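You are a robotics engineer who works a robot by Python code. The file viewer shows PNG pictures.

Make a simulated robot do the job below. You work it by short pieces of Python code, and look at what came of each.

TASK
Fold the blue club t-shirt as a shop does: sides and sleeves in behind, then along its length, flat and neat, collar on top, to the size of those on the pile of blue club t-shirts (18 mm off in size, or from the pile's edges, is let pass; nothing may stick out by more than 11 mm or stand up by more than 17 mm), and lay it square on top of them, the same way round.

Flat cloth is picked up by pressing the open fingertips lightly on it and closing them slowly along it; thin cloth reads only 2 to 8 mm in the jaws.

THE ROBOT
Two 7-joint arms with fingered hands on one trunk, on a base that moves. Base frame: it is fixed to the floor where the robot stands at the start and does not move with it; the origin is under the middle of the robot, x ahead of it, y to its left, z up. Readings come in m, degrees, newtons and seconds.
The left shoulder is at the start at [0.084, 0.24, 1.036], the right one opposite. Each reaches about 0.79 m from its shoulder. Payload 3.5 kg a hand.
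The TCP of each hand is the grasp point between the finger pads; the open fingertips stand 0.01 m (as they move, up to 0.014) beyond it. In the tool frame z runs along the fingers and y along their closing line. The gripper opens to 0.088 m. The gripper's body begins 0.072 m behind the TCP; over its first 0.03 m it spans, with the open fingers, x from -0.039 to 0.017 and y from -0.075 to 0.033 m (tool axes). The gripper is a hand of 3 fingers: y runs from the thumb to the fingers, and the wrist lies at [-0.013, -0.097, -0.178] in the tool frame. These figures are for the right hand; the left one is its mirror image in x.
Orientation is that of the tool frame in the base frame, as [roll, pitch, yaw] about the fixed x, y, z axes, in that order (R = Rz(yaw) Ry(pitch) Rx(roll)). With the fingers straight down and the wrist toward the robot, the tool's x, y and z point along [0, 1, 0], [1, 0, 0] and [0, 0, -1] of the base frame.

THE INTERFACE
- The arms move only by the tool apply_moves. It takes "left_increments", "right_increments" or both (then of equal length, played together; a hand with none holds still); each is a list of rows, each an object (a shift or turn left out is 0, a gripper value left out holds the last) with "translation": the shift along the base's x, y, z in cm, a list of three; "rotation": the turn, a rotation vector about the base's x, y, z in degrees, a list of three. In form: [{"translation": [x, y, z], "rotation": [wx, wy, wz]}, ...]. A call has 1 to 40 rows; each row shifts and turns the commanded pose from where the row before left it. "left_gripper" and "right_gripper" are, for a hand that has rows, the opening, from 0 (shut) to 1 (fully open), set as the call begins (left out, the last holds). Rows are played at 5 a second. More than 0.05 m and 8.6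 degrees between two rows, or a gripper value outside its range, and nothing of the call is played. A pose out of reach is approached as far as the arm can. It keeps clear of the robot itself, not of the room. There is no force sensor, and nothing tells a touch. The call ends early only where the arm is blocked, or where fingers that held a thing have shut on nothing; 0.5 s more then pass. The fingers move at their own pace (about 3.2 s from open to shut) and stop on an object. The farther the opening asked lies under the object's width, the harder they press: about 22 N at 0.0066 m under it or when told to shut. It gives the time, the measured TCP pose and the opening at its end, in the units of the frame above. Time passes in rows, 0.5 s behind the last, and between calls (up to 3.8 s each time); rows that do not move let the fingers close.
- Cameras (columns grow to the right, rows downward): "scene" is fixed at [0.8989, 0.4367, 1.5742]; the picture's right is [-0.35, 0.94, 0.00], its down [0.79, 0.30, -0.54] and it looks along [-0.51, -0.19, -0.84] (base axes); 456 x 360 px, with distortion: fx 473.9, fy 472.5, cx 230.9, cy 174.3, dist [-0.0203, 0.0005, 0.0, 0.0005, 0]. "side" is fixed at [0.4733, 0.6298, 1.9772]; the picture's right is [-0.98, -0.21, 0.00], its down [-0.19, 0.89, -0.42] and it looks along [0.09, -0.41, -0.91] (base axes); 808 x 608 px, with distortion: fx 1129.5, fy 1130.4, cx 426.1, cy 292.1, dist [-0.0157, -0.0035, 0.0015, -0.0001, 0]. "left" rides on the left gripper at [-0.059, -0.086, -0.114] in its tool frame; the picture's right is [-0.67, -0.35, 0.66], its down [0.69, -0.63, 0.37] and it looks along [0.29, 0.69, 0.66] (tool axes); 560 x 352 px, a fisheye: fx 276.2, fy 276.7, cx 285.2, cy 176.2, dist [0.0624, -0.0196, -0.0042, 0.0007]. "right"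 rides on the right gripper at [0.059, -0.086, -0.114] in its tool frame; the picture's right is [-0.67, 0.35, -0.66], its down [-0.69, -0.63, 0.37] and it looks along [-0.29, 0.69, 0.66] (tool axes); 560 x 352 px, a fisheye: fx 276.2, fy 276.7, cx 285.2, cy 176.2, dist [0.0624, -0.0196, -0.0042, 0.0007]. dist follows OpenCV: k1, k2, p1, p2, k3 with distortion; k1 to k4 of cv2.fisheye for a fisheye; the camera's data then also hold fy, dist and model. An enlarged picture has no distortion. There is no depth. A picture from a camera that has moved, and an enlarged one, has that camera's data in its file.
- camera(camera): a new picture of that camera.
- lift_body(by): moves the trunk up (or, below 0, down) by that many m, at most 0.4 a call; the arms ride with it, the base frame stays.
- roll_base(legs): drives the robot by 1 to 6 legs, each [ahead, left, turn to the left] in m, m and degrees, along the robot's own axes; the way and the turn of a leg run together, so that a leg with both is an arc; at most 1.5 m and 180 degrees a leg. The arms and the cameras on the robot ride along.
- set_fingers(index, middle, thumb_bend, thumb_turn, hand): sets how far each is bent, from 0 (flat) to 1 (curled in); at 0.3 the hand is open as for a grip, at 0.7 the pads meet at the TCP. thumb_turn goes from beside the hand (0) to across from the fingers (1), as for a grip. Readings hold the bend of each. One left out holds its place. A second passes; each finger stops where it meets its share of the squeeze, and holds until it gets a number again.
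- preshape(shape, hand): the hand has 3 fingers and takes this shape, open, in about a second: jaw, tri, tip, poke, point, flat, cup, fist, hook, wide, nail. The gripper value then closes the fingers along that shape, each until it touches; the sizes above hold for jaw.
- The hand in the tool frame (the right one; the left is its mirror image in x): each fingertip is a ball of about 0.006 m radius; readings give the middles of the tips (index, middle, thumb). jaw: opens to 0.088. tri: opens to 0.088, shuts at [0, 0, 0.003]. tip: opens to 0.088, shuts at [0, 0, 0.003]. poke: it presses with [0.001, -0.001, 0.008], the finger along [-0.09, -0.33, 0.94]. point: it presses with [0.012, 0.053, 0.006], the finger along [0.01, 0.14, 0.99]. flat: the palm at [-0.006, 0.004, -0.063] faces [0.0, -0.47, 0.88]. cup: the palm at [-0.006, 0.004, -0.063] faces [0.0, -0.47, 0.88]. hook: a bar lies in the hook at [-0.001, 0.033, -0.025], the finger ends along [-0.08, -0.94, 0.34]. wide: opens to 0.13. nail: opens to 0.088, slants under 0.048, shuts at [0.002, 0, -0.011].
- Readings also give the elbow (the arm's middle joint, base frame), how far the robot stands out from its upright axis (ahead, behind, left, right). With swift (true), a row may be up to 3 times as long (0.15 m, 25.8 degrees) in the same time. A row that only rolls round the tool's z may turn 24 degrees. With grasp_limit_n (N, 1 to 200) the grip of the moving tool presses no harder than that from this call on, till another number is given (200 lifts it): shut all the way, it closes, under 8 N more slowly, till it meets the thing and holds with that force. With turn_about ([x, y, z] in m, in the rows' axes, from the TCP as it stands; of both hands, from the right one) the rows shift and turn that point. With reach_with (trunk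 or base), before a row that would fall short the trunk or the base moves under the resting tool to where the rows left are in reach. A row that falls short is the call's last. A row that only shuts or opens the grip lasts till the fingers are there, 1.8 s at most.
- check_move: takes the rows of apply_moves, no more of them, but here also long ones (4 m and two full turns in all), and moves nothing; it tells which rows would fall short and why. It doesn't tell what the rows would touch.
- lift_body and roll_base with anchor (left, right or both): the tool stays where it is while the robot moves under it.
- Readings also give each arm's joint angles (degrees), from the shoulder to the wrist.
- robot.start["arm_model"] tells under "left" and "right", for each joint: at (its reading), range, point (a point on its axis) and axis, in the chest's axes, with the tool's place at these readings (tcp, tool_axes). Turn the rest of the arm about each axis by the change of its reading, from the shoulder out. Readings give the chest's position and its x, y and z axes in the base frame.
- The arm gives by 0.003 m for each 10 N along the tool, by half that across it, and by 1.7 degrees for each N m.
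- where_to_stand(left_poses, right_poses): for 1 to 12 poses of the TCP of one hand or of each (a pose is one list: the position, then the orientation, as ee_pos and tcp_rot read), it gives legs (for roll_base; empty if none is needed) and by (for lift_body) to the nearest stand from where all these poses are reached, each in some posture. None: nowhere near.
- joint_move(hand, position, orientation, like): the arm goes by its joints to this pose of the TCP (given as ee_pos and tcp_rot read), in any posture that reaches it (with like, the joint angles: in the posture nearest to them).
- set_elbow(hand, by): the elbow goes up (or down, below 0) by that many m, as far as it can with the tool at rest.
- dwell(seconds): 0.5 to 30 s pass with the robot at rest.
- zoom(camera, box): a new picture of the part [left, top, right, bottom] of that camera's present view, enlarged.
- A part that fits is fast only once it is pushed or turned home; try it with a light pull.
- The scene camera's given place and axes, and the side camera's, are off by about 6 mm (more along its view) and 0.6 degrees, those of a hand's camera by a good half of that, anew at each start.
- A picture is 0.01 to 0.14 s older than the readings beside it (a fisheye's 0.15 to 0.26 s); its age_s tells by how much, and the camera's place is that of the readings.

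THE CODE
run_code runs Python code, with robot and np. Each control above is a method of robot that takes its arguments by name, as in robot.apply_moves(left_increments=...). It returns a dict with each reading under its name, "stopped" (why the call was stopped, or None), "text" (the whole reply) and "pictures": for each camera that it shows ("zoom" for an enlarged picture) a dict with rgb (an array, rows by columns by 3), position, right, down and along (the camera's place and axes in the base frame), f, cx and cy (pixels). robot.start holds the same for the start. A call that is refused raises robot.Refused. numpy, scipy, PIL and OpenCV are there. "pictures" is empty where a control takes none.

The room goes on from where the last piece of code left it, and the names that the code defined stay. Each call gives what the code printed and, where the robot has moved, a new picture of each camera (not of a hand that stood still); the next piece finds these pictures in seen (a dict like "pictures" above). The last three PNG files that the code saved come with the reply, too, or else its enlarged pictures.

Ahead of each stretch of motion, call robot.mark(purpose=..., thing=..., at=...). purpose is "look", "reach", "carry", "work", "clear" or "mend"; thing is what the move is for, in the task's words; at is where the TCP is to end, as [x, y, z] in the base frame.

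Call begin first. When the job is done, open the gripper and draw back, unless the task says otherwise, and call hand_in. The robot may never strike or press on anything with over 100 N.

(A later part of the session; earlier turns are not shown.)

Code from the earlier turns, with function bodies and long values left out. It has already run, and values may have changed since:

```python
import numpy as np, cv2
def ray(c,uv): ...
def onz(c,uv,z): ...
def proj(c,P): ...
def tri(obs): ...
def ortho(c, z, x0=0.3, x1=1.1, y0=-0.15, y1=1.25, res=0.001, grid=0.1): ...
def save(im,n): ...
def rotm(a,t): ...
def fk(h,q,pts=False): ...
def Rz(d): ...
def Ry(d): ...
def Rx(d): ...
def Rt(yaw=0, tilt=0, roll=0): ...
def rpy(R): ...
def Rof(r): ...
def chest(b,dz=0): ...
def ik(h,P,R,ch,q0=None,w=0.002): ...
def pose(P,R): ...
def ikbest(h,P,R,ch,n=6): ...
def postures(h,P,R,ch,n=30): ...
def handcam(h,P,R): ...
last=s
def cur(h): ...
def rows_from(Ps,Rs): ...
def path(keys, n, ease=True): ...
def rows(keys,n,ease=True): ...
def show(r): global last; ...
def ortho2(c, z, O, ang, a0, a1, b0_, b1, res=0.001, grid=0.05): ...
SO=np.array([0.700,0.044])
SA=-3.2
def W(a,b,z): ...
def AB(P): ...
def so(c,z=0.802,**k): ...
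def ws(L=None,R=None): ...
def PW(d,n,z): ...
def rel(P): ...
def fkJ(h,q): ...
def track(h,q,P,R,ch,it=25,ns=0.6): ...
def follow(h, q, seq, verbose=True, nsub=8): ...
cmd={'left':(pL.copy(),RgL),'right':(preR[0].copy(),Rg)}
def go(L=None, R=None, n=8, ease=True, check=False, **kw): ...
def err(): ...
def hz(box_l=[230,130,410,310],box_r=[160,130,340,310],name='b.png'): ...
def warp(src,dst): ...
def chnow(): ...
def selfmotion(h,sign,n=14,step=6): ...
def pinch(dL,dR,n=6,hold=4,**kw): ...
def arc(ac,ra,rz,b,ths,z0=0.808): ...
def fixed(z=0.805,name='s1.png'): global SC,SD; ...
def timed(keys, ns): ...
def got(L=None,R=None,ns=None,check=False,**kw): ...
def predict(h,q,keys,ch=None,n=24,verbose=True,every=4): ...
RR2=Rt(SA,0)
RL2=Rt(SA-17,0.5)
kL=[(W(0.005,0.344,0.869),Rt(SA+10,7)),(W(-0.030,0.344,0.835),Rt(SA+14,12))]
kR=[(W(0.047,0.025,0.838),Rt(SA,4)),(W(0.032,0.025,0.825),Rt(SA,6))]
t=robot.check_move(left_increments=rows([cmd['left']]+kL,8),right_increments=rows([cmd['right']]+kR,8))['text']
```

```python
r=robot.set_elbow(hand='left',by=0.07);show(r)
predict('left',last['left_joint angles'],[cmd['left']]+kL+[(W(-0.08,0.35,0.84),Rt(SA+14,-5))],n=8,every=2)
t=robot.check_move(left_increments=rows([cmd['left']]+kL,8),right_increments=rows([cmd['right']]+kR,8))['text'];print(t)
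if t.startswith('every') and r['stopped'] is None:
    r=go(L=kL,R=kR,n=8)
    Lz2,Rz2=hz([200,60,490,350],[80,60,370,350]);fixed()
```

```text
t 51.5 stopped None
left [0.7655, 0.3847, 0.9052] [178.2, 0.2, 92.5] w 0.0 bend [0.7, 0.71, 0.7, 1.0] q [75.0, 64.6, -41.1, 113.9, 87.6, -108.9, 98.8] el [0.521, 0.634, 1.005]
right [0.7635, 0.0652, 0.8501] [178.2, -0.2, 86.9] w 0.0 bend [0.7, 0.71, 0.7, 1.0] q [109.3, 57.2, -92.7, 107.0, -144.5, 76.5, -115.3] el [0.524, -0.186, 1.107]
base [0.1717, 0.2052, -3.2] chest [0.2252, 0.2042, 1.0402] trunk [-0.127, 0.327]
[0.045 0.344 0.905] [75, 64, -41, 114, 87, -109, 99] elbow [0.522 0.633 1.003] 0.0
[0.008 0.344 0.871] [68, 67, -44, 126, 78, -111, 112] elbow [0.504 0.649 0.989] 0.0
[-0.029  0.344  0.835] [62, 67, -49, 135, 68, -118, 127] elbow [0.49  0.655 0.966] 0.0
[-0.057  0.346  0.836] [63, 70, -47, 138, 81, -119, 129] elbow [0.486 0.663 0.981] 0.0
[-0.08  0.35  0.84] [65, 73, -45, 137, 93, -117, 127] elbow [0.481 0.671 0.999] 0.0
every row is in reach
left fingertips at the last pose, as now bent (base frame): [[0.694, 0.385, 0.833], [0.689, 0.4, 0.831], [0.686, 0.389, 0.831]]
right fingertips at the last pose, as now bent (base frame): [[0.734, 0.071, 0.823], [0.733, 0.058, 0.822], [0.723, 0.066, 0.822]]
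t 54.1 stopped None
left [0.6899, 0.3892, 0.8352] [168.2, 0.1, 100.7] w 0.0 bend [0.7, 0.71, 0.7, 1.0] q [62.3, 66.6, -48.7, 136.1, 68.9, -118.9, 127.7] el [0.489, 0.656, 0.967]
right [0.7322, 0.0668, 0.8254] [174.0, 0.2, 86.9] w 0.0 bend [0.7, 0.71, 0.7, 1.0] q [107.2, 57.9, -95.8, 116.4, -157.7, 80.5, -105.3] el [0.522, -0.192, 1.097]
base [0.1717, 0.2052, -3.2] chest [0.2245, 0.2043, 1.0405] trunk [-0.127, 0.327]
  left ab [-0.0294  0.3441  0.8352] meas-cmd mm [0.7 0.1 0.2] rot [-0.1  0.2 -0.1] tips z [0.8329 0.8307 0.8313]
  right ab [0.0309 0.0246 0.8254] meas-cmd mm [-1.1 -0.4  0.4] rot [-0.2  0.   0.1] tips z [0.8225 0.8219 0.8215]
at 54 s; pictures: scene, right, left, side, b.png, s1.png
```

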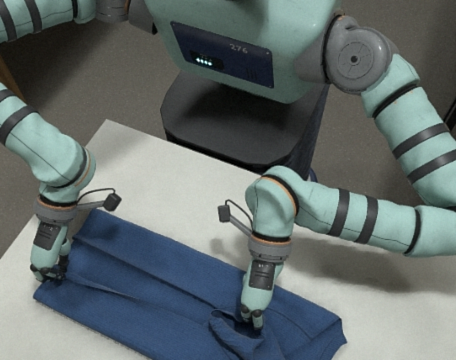

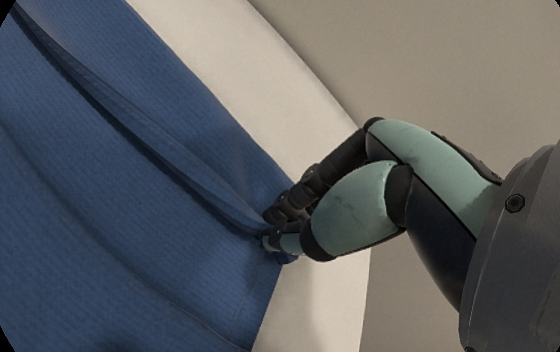

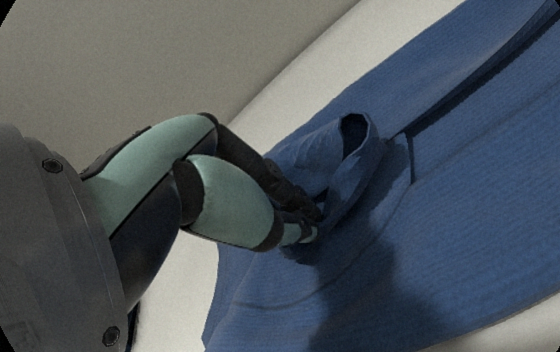

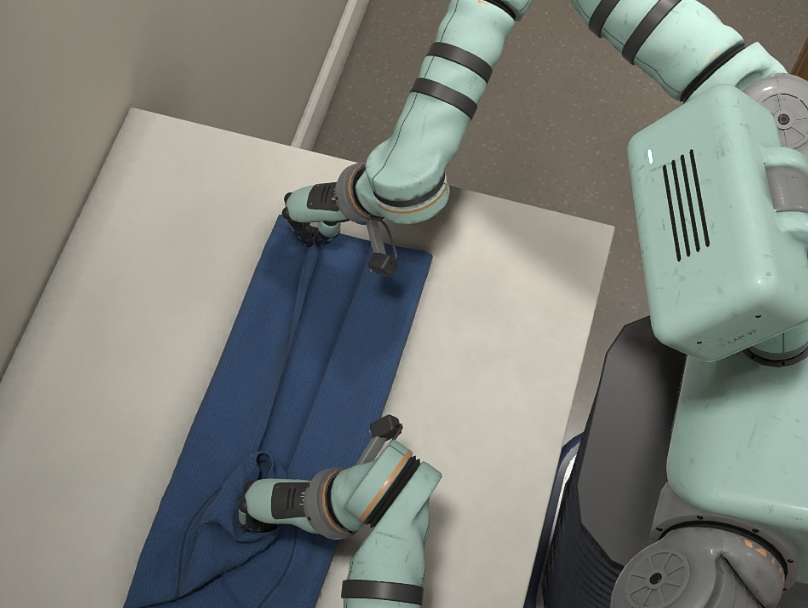

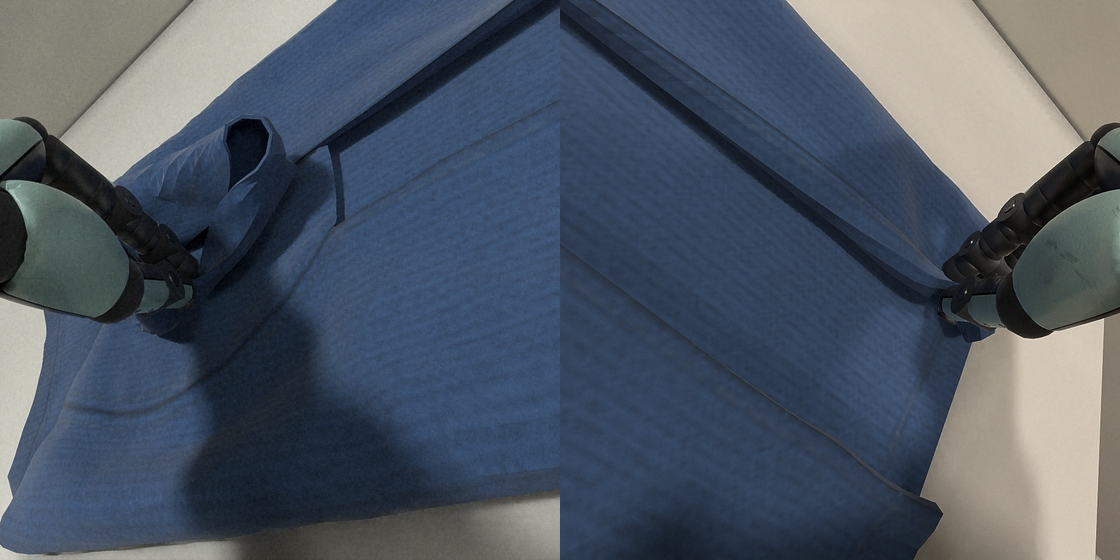

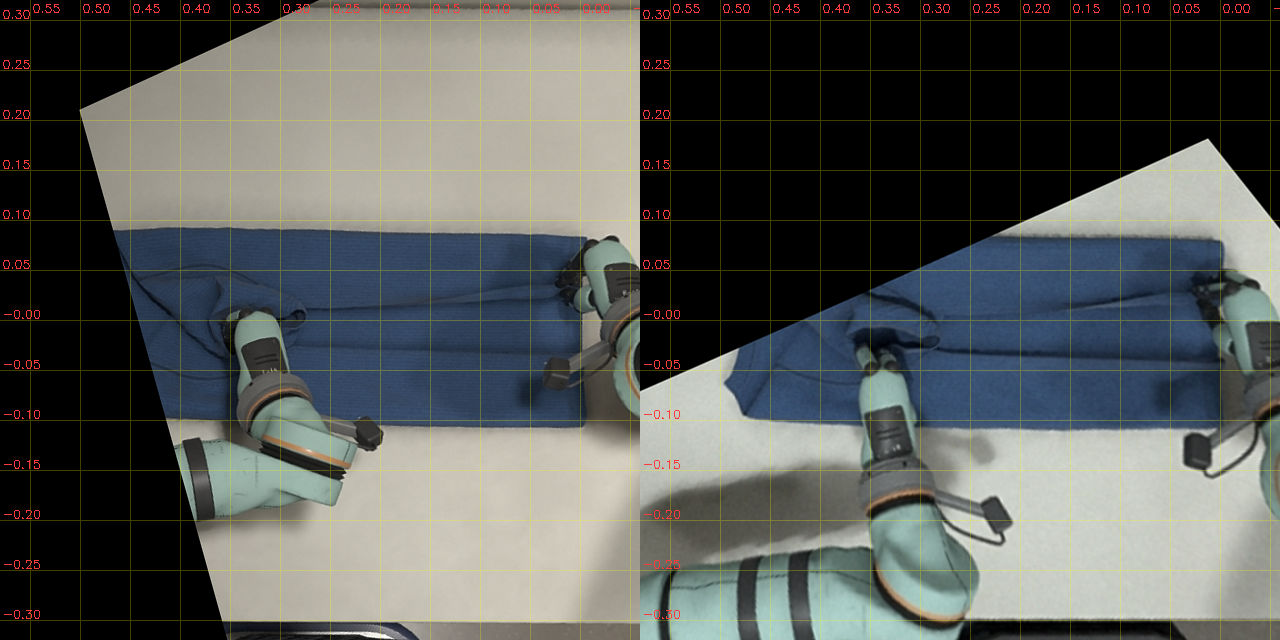

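```python
a=robot.zoom(camera='side',box=[130,430,330,608])['pictures']['zoom']
b=robot.zoom(camera='scene',box=[190,280,310,360])['pictures']['zoom']
c=robot.zoom(camera='left',box=[240,90,420,270])['pictures']['zoom']
def br(im,g=1.8): return np.clip(im.astype(float)*g,0,255).astype(np.uint8)
save(br(a['rgb']),'a.png');save(br(b['rgb']),'b.png');save(br(c['rgb'],2.2),'c.png')
```

```text
at 54 s; pictures: a.png, b.png, c.png
```

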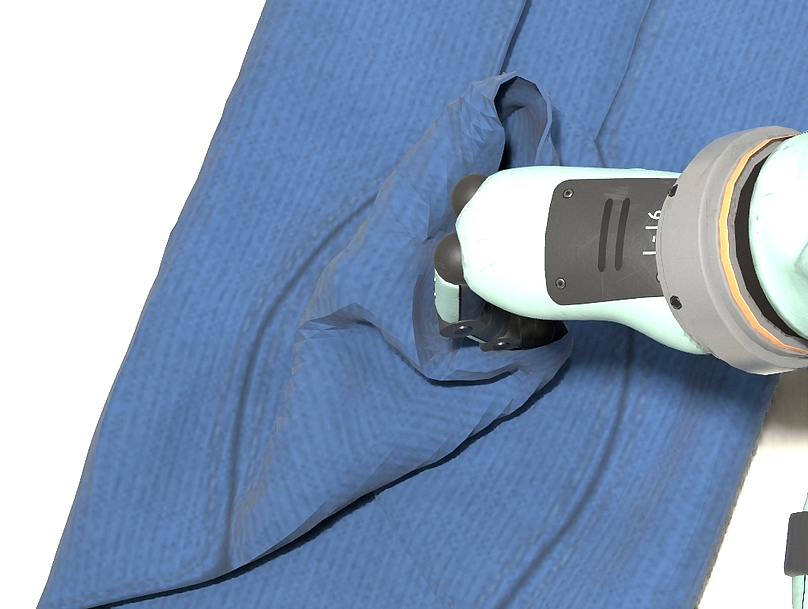

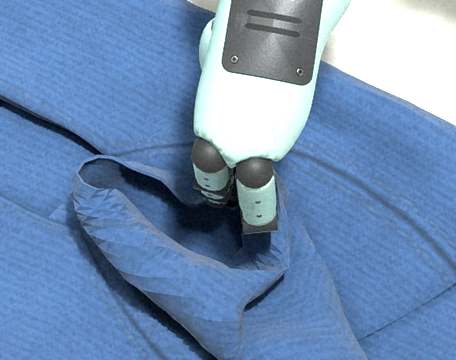

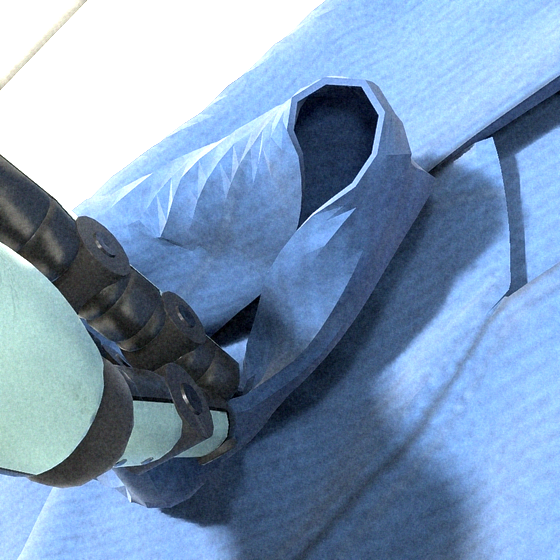

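```python
kL=[(W(-0.047,0.340,0.835),Rt(SA+14,4)),(W(-0.082,0.331,0.835),Rt(SA+12,-6)),(W(-0.094,0.327,0.852),Rt(SA+8,-11)),(W(-0.09,0.315,0.91),Rt(SA-4,-12))]
kR=[(W(0.015,0.025,0.827),Rt(SA,1)),(W(-0.018,0.025,0.828),Rt(SA,-4)),(W(-0.028,0.022,0.845),Rt(SA,-5)),(W(-0.025,0.005,0.91),Rt(SA,-3))]
predict('left',last['left_joint angles'],[cmd['left']]+kL,n=8,every=2)
ns=[5,4,2,3]
t=robot.check_move(left_increments=timed([cmd['left']]+kL,ns),right_increments=timed([cmd['right']]+kR,ns))['text'];print(t)
```

```text
[-0.03   0.344  0.835] [62, 66, -49, 136, 68, -118, 127] elbow [0.489 0.655 0.965] 0.0
[-0.05   0.339  0.835] [64, 68, -47, 135, 82, -119, 128] elbow [0.493 0.656 0.977] 0.0
[-0.082  0.331  0.835] [67, 69, -47, 137, 94, -120, 128] elbow [0.494 0.658 0.989] 0.0
[-0.094  0.325  0.863] [70, 71, -44, 136, 105, -118, 120] elbow [0.496 0.659 1.009] 0.0
[-0.09   0.315  0.91 ] [77, 71, -40, 133, 115, -119, 111] elbow [0.505 0.653 1.031] 0.0
every row is in reach
left fingertips at the last pose, as now bent (base frame): [[0.629, 0.358, 0.907], [0.629, 0.374, 0.906], [0.623, 0.365, 0.908]]
right fingertips at the last pose, as now bent (base frame): [[0.676, 0.054, 0.908], [0.675, 0.041, 0.907], [0.664, 0.049, 0.909]]
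at 54 s; pictures: scene, side
```

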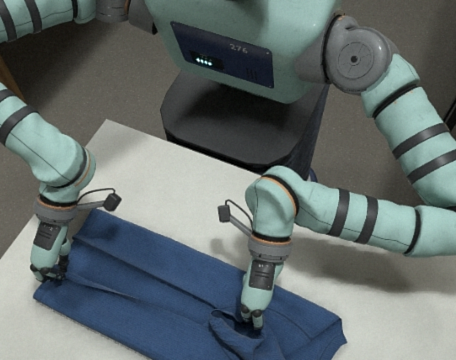

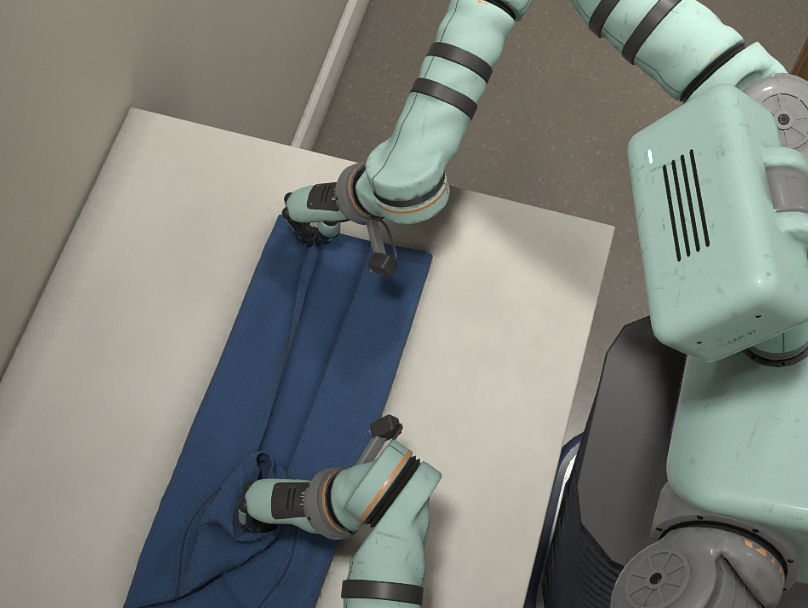

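```python
robot.mark(purpose='clear',thing='far side and sleeve of the blue club t-shirt',at=kR[-1][0].tolist())
r=got(L=kL,R=kR,ns=ns,left_gripper=0.42,right_gripper=0.42)
fixed()
a=robot.zoom(camera='side',box=[130,430,330,608])['pictures']['zoom']
c=robot.zoom(camera='left',box=[230,60,490,320])['pictures']['zoom']
save(br(a['rgb']),'a.png');save(br(c['rgb'],2.0),'c.png')
```

```text
t 57.7 stopped None
left [0.6287, 0.3635, 0.9101] [-168.0, 0.3, 82.8] w 0.0363 bend [0.54, 0.53, 0.54, 1.0] q [77.3, 71.6, -39.9, 133.2, 115.2, -118.5, 111.0] el [0.504, 0.654, 1.034]
right [0.6749, 0.05, 0.9107] [-176.9, -0.1, 86.9] w 0.0365 bend [0.53, 0.54, 0.54, 1.0] q [117.7, 68.7, -90.0, 124.8, -135.2, 86.4, -117.7] el [0.482, -0.222, 1.152]
base [0.1717, 0.2052, -3.2] chest [0.2247, 0.2043, 1.0404] trunk [-0.127, 0.327]
  left ab [-0.089   0.315   0.9101] meas-cmd mm [ 1.  -0.   0.1] rot [-0.3  0.  -0. ] tips z [0.9017 0.9024 0.9123]
  right ab [-0.0254  0.0046  0.9107] meas-cmd mm [-0.4 -0.4  0.7] rot [0.1 0.1 0.1] tips z [0.905  0.9058 0.9103]
at 58 s; pictures: scene, right, left, side, s1.png, a.png, c.png
```

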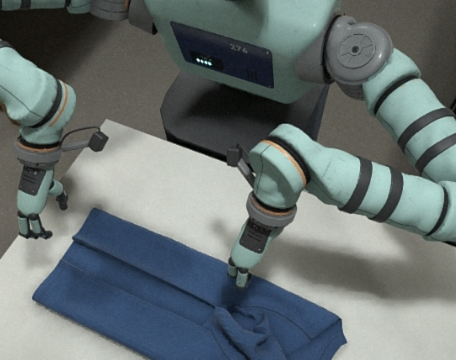

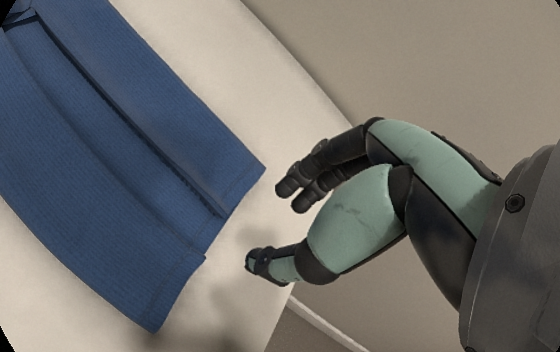

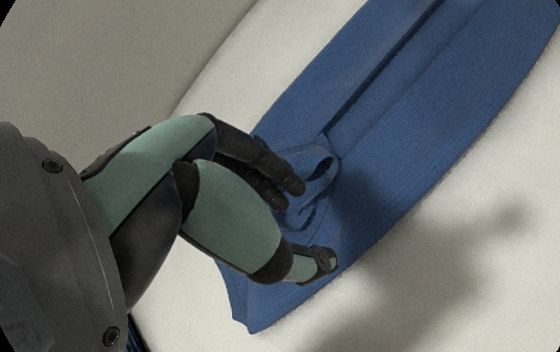

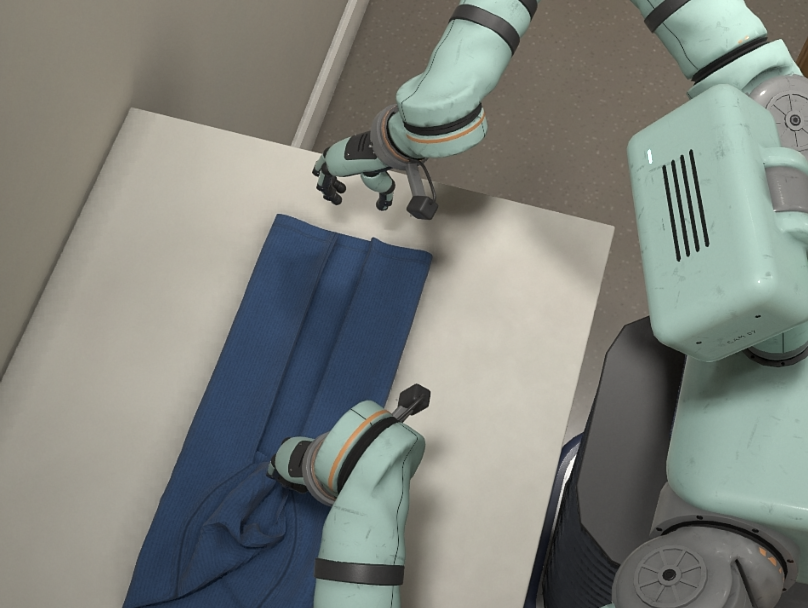

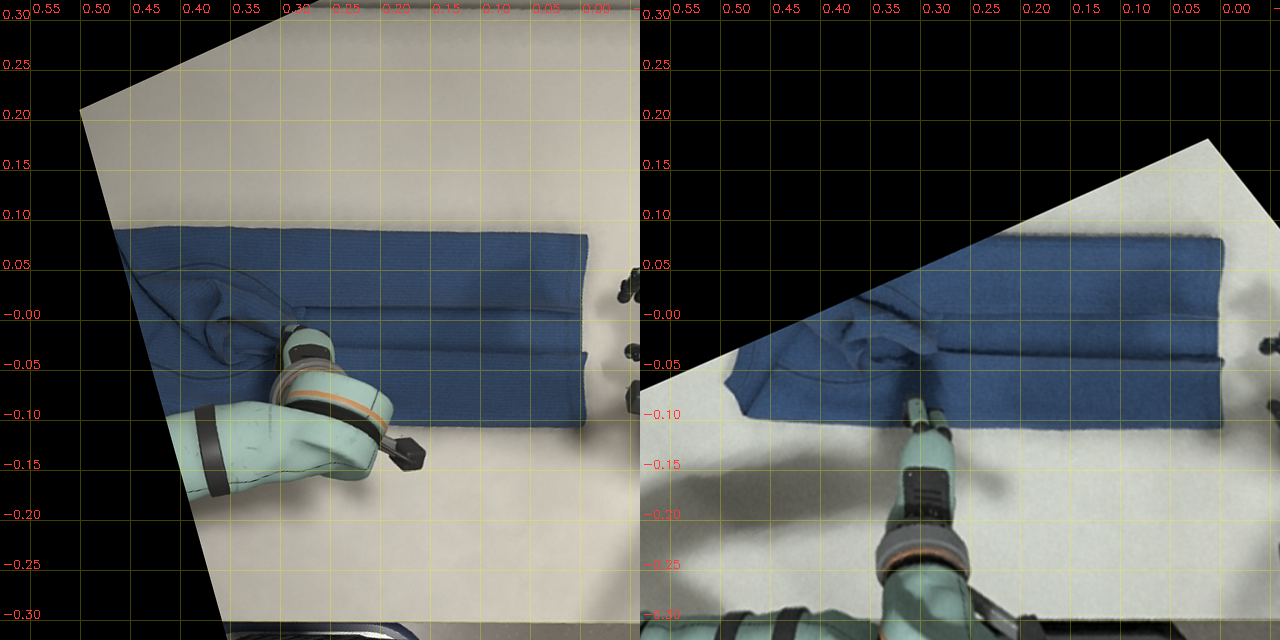

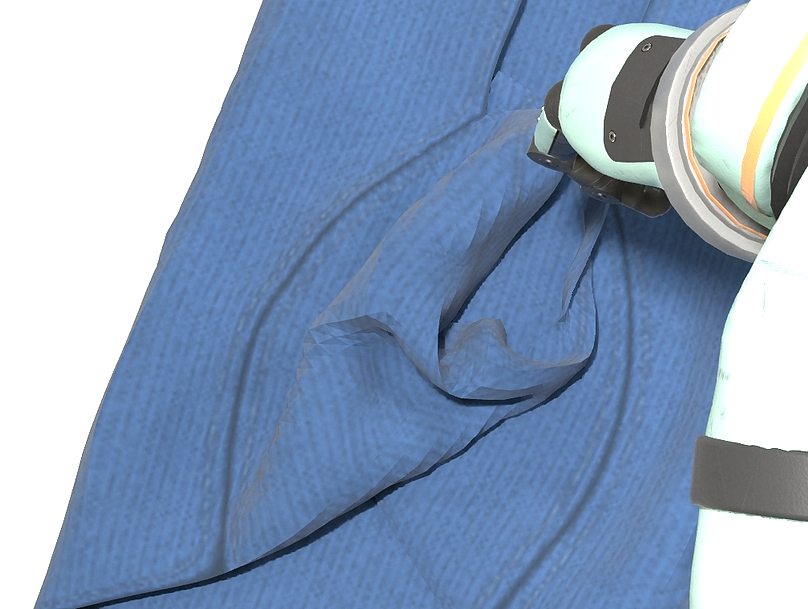

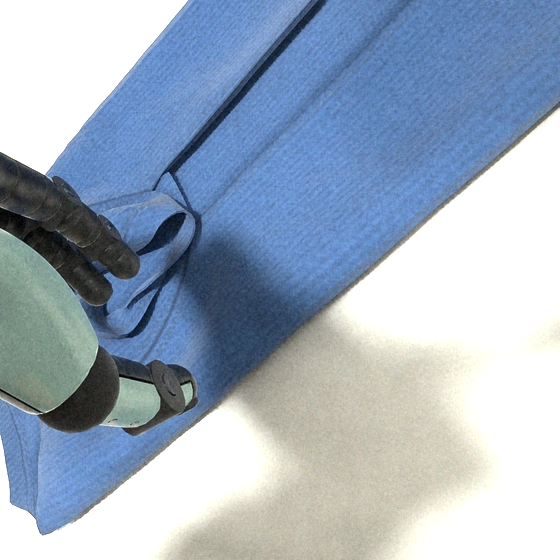

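```python
Za=robot.zoom(camera='side',box=[170,450,310,600])['pictures']['zoom']
Zb=robot.zoom(camera='scene',box=[200,290,290,360])['pictures']['zoom']
Zc=robot.zoom(camera='left',box=[255,130,355,240])['pictures']['zoom']
Zd=robot.zoom(camera='right',box=[0,0,80,70])['pictures']['zoom']
save(br(Za['rgb']),'a.png');save(cv2.resize(br(Zb['rgb']),None,fx=2,fy=2,interpolation=cv2.INTER_CUBIC),'b.png');save(np.hstack([br(Zc['rgb'],2.4),br(Zd['rgb'],2.0)]),'c.png')
```

```text
at 58 s; pictures: a.png, b.png, c.png
```

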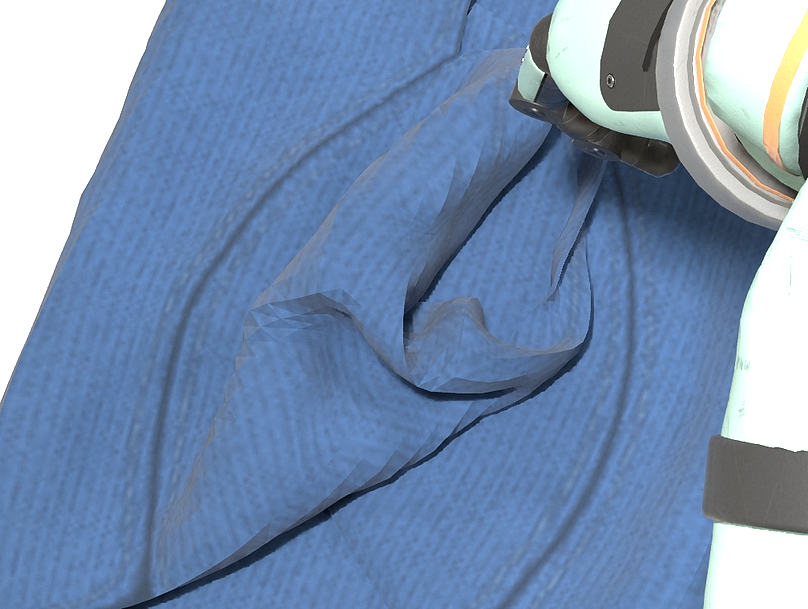

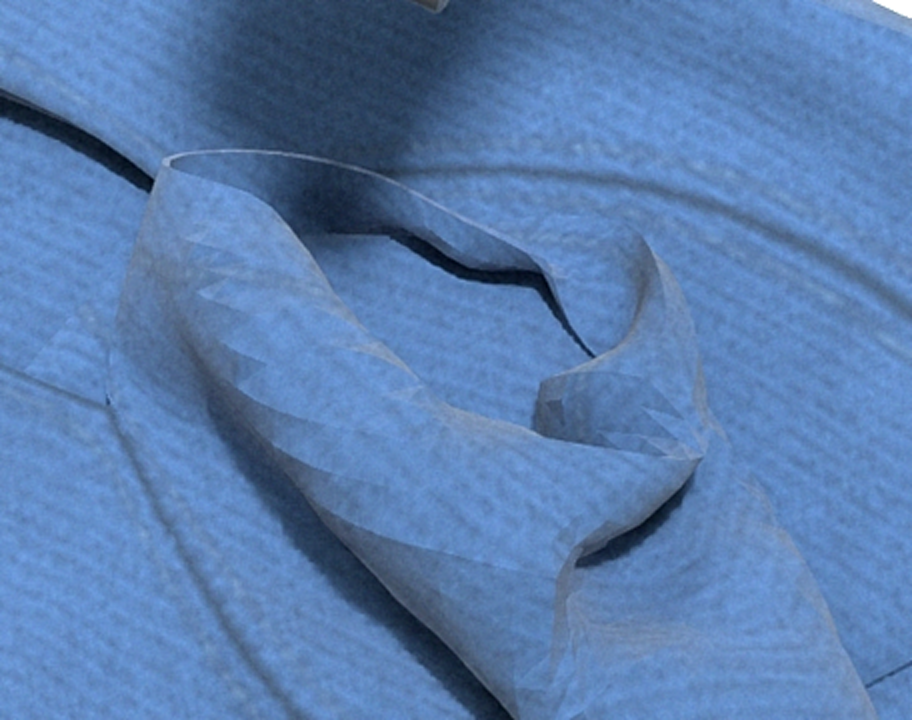

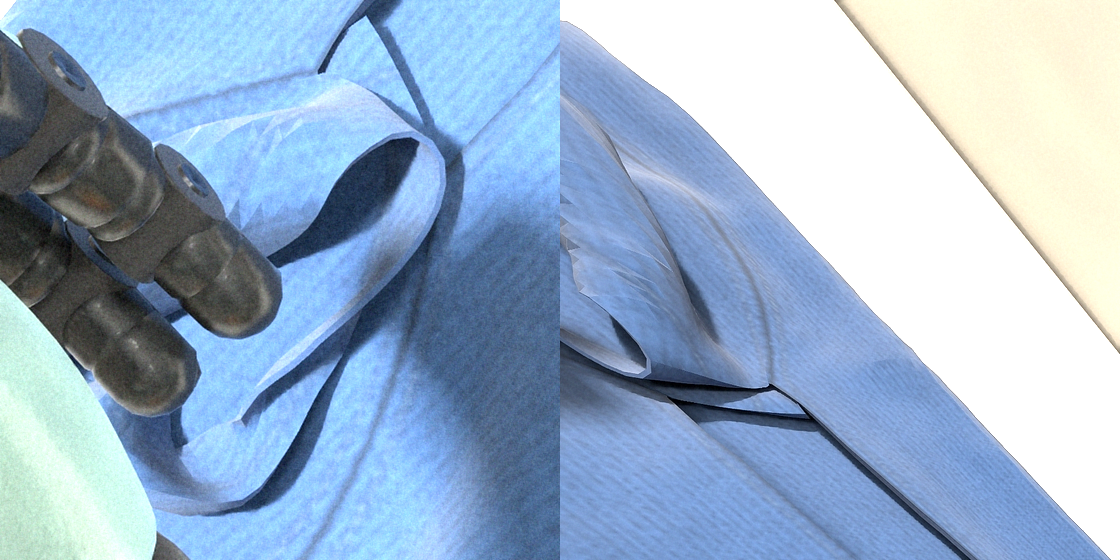

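```python
def h2(p): return (p[0]/2,p[1]/2)
for nm,obs in {
 'low corner':[(Zb,h2((165,160))),(Zc,(418,140)),(Zd,(90,372))],
 'rim sharp':[(Zb,h2((700,458))),(Za,(420,388))],
 'rim near':[(Zb,h2((645,238))),(Za,(588,342))],
 'bump a':[(Zb,h2((540,382))),(Za,(445,302))],
 'bump a2':[(Zb,h2((540,382))),(Za,(470,298))],
 'bump b':[(Zb,h2((595,355))),(Za,(490,335))],
 'far vertex':[(Zb,h2((570,555))),(Za,(340,292))],
 'inner cuff':[(Zb,h2((543,268))),(Za,(552,298)),(Zc,(240,420))],
 'armpit':[(Zb,h2((108,402))),(Za,(460,52)),(Zc,(320,72)),(Zd,(210,387))]}.items():
    p,e=tri(obs);print(nm,AB(p)[0],e)
o=lambda c,z:br(ortho2(c,z,SO,SA,-0.11,0.11,0.26,0.48,res=0.00035,grid=0.02),1.6)
save(np.hstack([o(Za,0.822),o(Zb,0.822)]),'a.png')
```

```text
low corner [-0.0268  0.2845  0.8255] [0.0028, 0.0038, 0.0024]
rim sharp [-0.0151  0.3811  0.8393] [0.0005, 0.0005]
rim near [-0.048   0.3582  0.8227] [0.0027, 0.0027]
bump a [-0.0147  0.3572  0.8406] [0.0018, 0.0018]
bump a2 [-0.0179  0.3546  0.8307] [0.0002, 0.0002]
bump b [-0.0255  0.3612  0.8286] [0.0004, 0.0004]
far vertex [0.0089 0.368  0.8546] [0.0019, 0.0019]
inner cuff [-0.0363  0.3457  0.8163] [0.0026, 0.0013, 0.0023]
armpit [0.0085 0.2903 0.8138] [0.003, 0.001, 0.005, 0.0028]
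at 58 s; pictures: a.png
```

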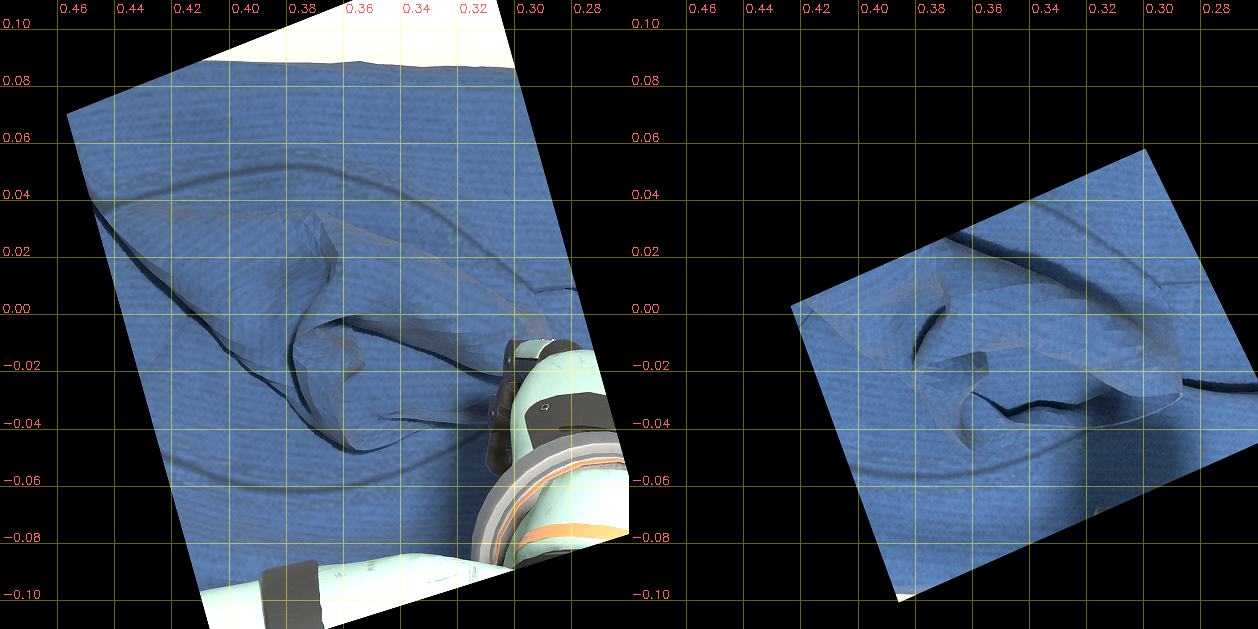

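```python
RM=Rt(SA,-2)
pM=W(-0.018,0.356,0.868)
robot.mark(purpose='mend',thing='bunched far sleeve of the blue club t-shirt',at=W(-0.018,0.356,0.831).tolist())
r=go(L=[(W(-0.04,0.345,0.895),Rt(SA-1,-5)),(pM,RM)],n=6,left_gripper=0.27)
Zc=robot.zoom(camera='left',box=[250,140,410,300])['pictures']['zoom']
Zb2=robot.zoom(camera='scene',box=[200,280,300,360])['pictures']['zoom']
P,R=cur('left');tips=(R@np.array(last['left_fingertips']).T).T+P
im=br(Zc['rgb'],2.3);im2=cv2.resize(br(Zb2['rgb']),None,fx=560/360,fy=560/360,interpolation=cv2.INTER_CUBIC)
for c_,i_,sc in ((Zc,im,1),(Zb2,im2,560/360)):
    for t_ in tips:
        for dz,col in ((0,(255,0,0)),(-0.037,(255,255,0))):
            u=proj(c_,t_+[0,0,dz])[0]*sc;cv2.circle(i_,(int(u[0]),int(u[1])),4,col,1)
    u=proj(c_,W(-0.017,0.356,0.833))[0]*sc;cv2.circle(i_,(int(u[0]),int(u[1])),4,(0,255,0),1)
save(np.hstack([im,im2[:560]]),'c.png')
```

```text
t 59.3 stopped None
left [0.7028, 0.4007, 0.868] [-177.8, -0.1, 86.7] w 0.0228 bend [0.59, 0.59, 0.59, 1.0] q [61.1, 68.5, -32.7, 125.8, 89.4, -108.6, 96.1] el [0.482, 0.665, 0.979]
right [0.6746, 0.05, 0.9107] [-176.9, -0.1, 86.9] w 0.0365 bend [0.53, 0.54, 0.54, 1.0] q [117.6, 68.6, -90.1, 124.8, -135.3, 86.3, -117.6] el [0.482, -0.222, 1.153]
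base [0.1717, 0.2052, -3.2] chest [0.2243, 0.2042, 1.041] trunk [-0.127, 0.327]
  left ab [-0.0171  0.3563  0.868 ] meas-cmd mm [0.9 0.3 0. ] rot [ 0.1  0.2 -0.1] tips z [0.8636 0.8628 0.867 ]
  right ab [-0.0257  0.0046  0.9107] meas-cmd mm [-0.7 -0.4  0.7] rot [0.1 0.1 0.1] tips z [0.905  0.9058 0.9103]
at 59 s; pictures: scene, left, side, c.png
```

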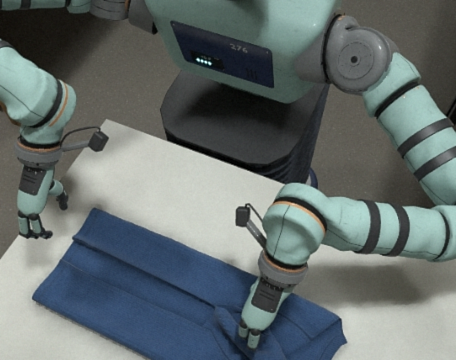

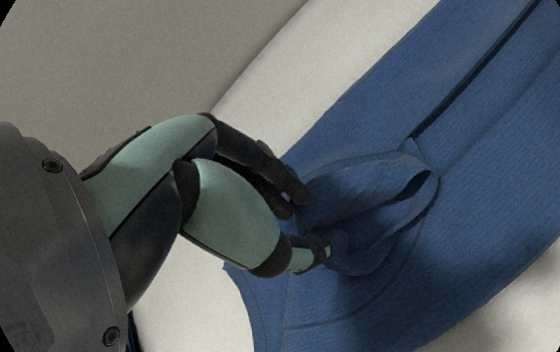

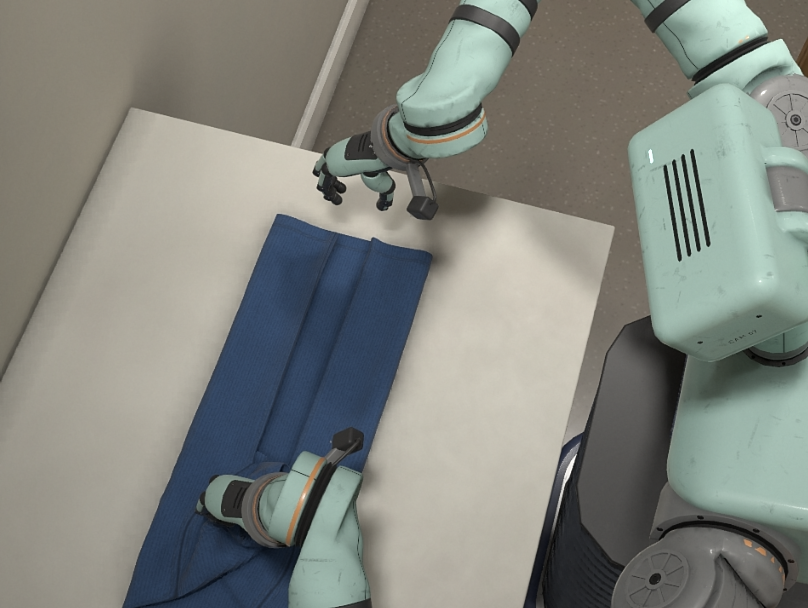

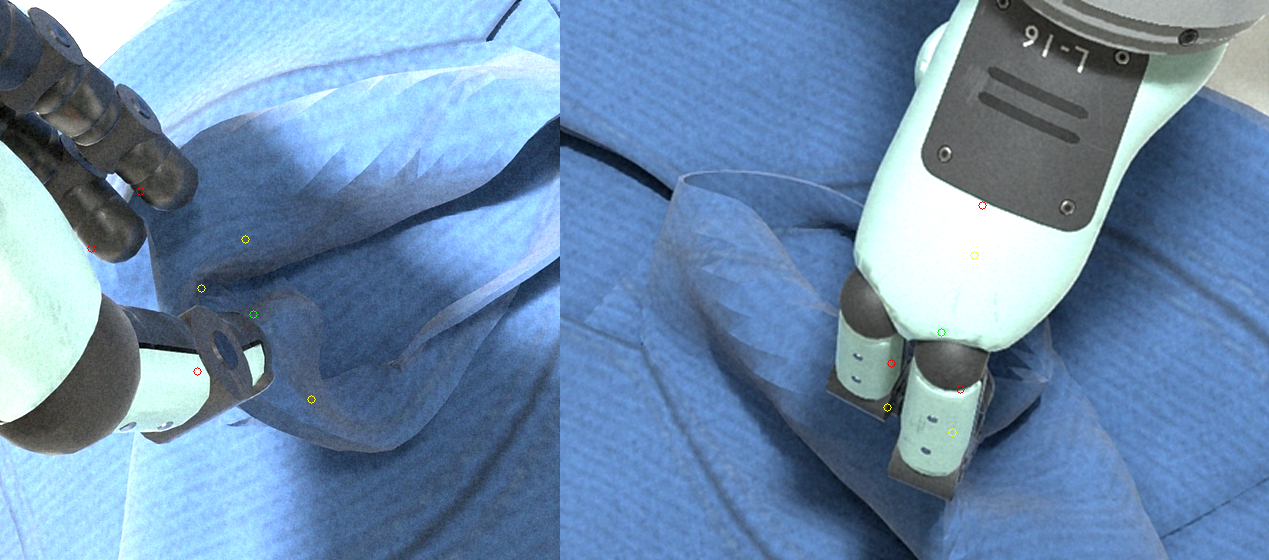

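```python
r=go(L=[(W(-0.019,0.355,0.831),RM)],n=4)
r=pinch([0,0,0],None,n=1,hold=1)
Zc=robot.zoom(camera='left',box=[250,140,410,300])['pictures']['zoom'];i1=br(Zc['rgb'],2.3)
r=go(L=[(W(-0.03,0.360,0.848),Rt(SA,-3)),(W(-0.055,0.368,0.852),Rt(SA,-4))],n=5)
Zc=robot.zoom(camera='left',box=[230,120,430,320])['pictures']['zoom']
Za=robot.zoom(camera='side',box=[150,440,350,608])['pictures']['zoom']
Zb=robot.zoom(camera='scene',box=[200,270,320,360])['pictures']['zoom']
save(br(Za['rgb']),'a.png');save(cv2.resize(br(Zb['rgb']),None,fx=2,fy=2,interpolation=cv2.INTER_CUBIC),'b.png');save(np.hstack([i1,br(Zc['rgb'],2.3)]),'c.png')
```

```text
t 60.6 stopped None
left [0.7021, 0.3998, 0.8316] [-178.1, 0.3, 86.7] w 0.0228 bend [0.59, 0.59, 0.59, 1.0] q [55.8, 66.4, -33.7, 125.7, 81.5, -104.3, 94.1] el [0.473, 0.665, 0.955]
right [0.6745, 0.05, 0.9108] [-176.9, -0.1, 86.9] w 0.0365 bend [0.53, 0.54, 0.54, 1.0] q [117.6, 68.6, -90.1, 124.8, -135.3, 86.3, -117.6] el [0.482, -0.222, 1.153]
base [0.1717, 0.2052, -3.2] chest [0.2241, 0.2042, 1.041] trunk [-0.127, 0.327]
  left ab [-0.0178  0.3554  0.8316] meas-cmd mm [1.3 0.3 0.6] rot [-0.3 -0.1 -0.1] tips z [0.8273 0.8264 0.8305]
  right ab [-0.0258  0.0046  0.9108] meas-cmd mm [-0.8 -0.4  0.8] rot [0.1 0.1 0.1] tips z [0.9051 0.9059 0.9104]
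t 62.8 stopped None
left [0.7019, 0.3997, 0.8313] [-178.0, 0.3, 86.7] w 0.0 bend [0.71, 0.72, 0.7, 1.0] q [55.8, 66.4, -33.7, 125.7, 81.4, -104.3, 94.1] el [0.473, 0.665, 0.955]
right [0.6745, 0.05, 0.9107] [-176.9, -0.1, 86.9] w 0.0365 bend [0.53, 0.54, 0.54, 1.0] q [117.6, 68.6, -90.1, 124.8, -135.3, 86.3, -117.6] el [0.482, -0.222, 1.153]
base [0.1717, 0.2052, -3.2] chest [0.2241, 0.2042, 1.041] trunk [-0.127, 0.327]
  left ab [-0.018   0.3553  0.8313] meas-cmd mm [1.1 0.2 0.3] rot [-0.3  0.  -0.1] tips z [0.8291 0.8288 0.828 ]
  right ab [-0.0258  0.0046  0.9107] meas-cmd mm [-0.8 -0.4  0.7] rot [0.1 0.1 0.1] tips z [0.905  0.9058 0.9103]
t 64.3 stopped None
left [0.6665, 0.4144, 0.8525] [-176.0, 0.3, 86.7] w 0.0 bend [0.69, 0.71, 0.7, 1.0] q [55.3, 74.0, -31.1, 132.5, 89.8, -105.3, 97.7] el [0.456, 0.686, 0.985]
right [0.6745, 0.0501, 0.9107] [-176.9, -0.1, 86.9] w 0.0365 bend [0.53, 0.54, 0.54, 1.0] q [117.6, 68.6, -90.1, 124.7, -135.3, 86.3, -117.6] el [0.482, -0.222, 1.153]
base [0.1717, 0.2052, -3.2] chest [0.224, 0.2044, 1.041] trunk [-0.127, 0.327]
  left ab [-0.0541  0.368   0.8525] meas-cmd mm [ 0.9 -0.1  0.5] rot [-0.3  0.  -0.1] tips z [0.8495 0.8491 0.8495]
  right ab [-0.0258  0.0047  0.9107] meas-cmd mm [-0.8 -0.3  0.7] rot [0.1 0.1 0.1] tips z [0.905  0.9058 0.9103]
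at 66 s; pictures: scene, left, side, a.png, b.png, c.png
```

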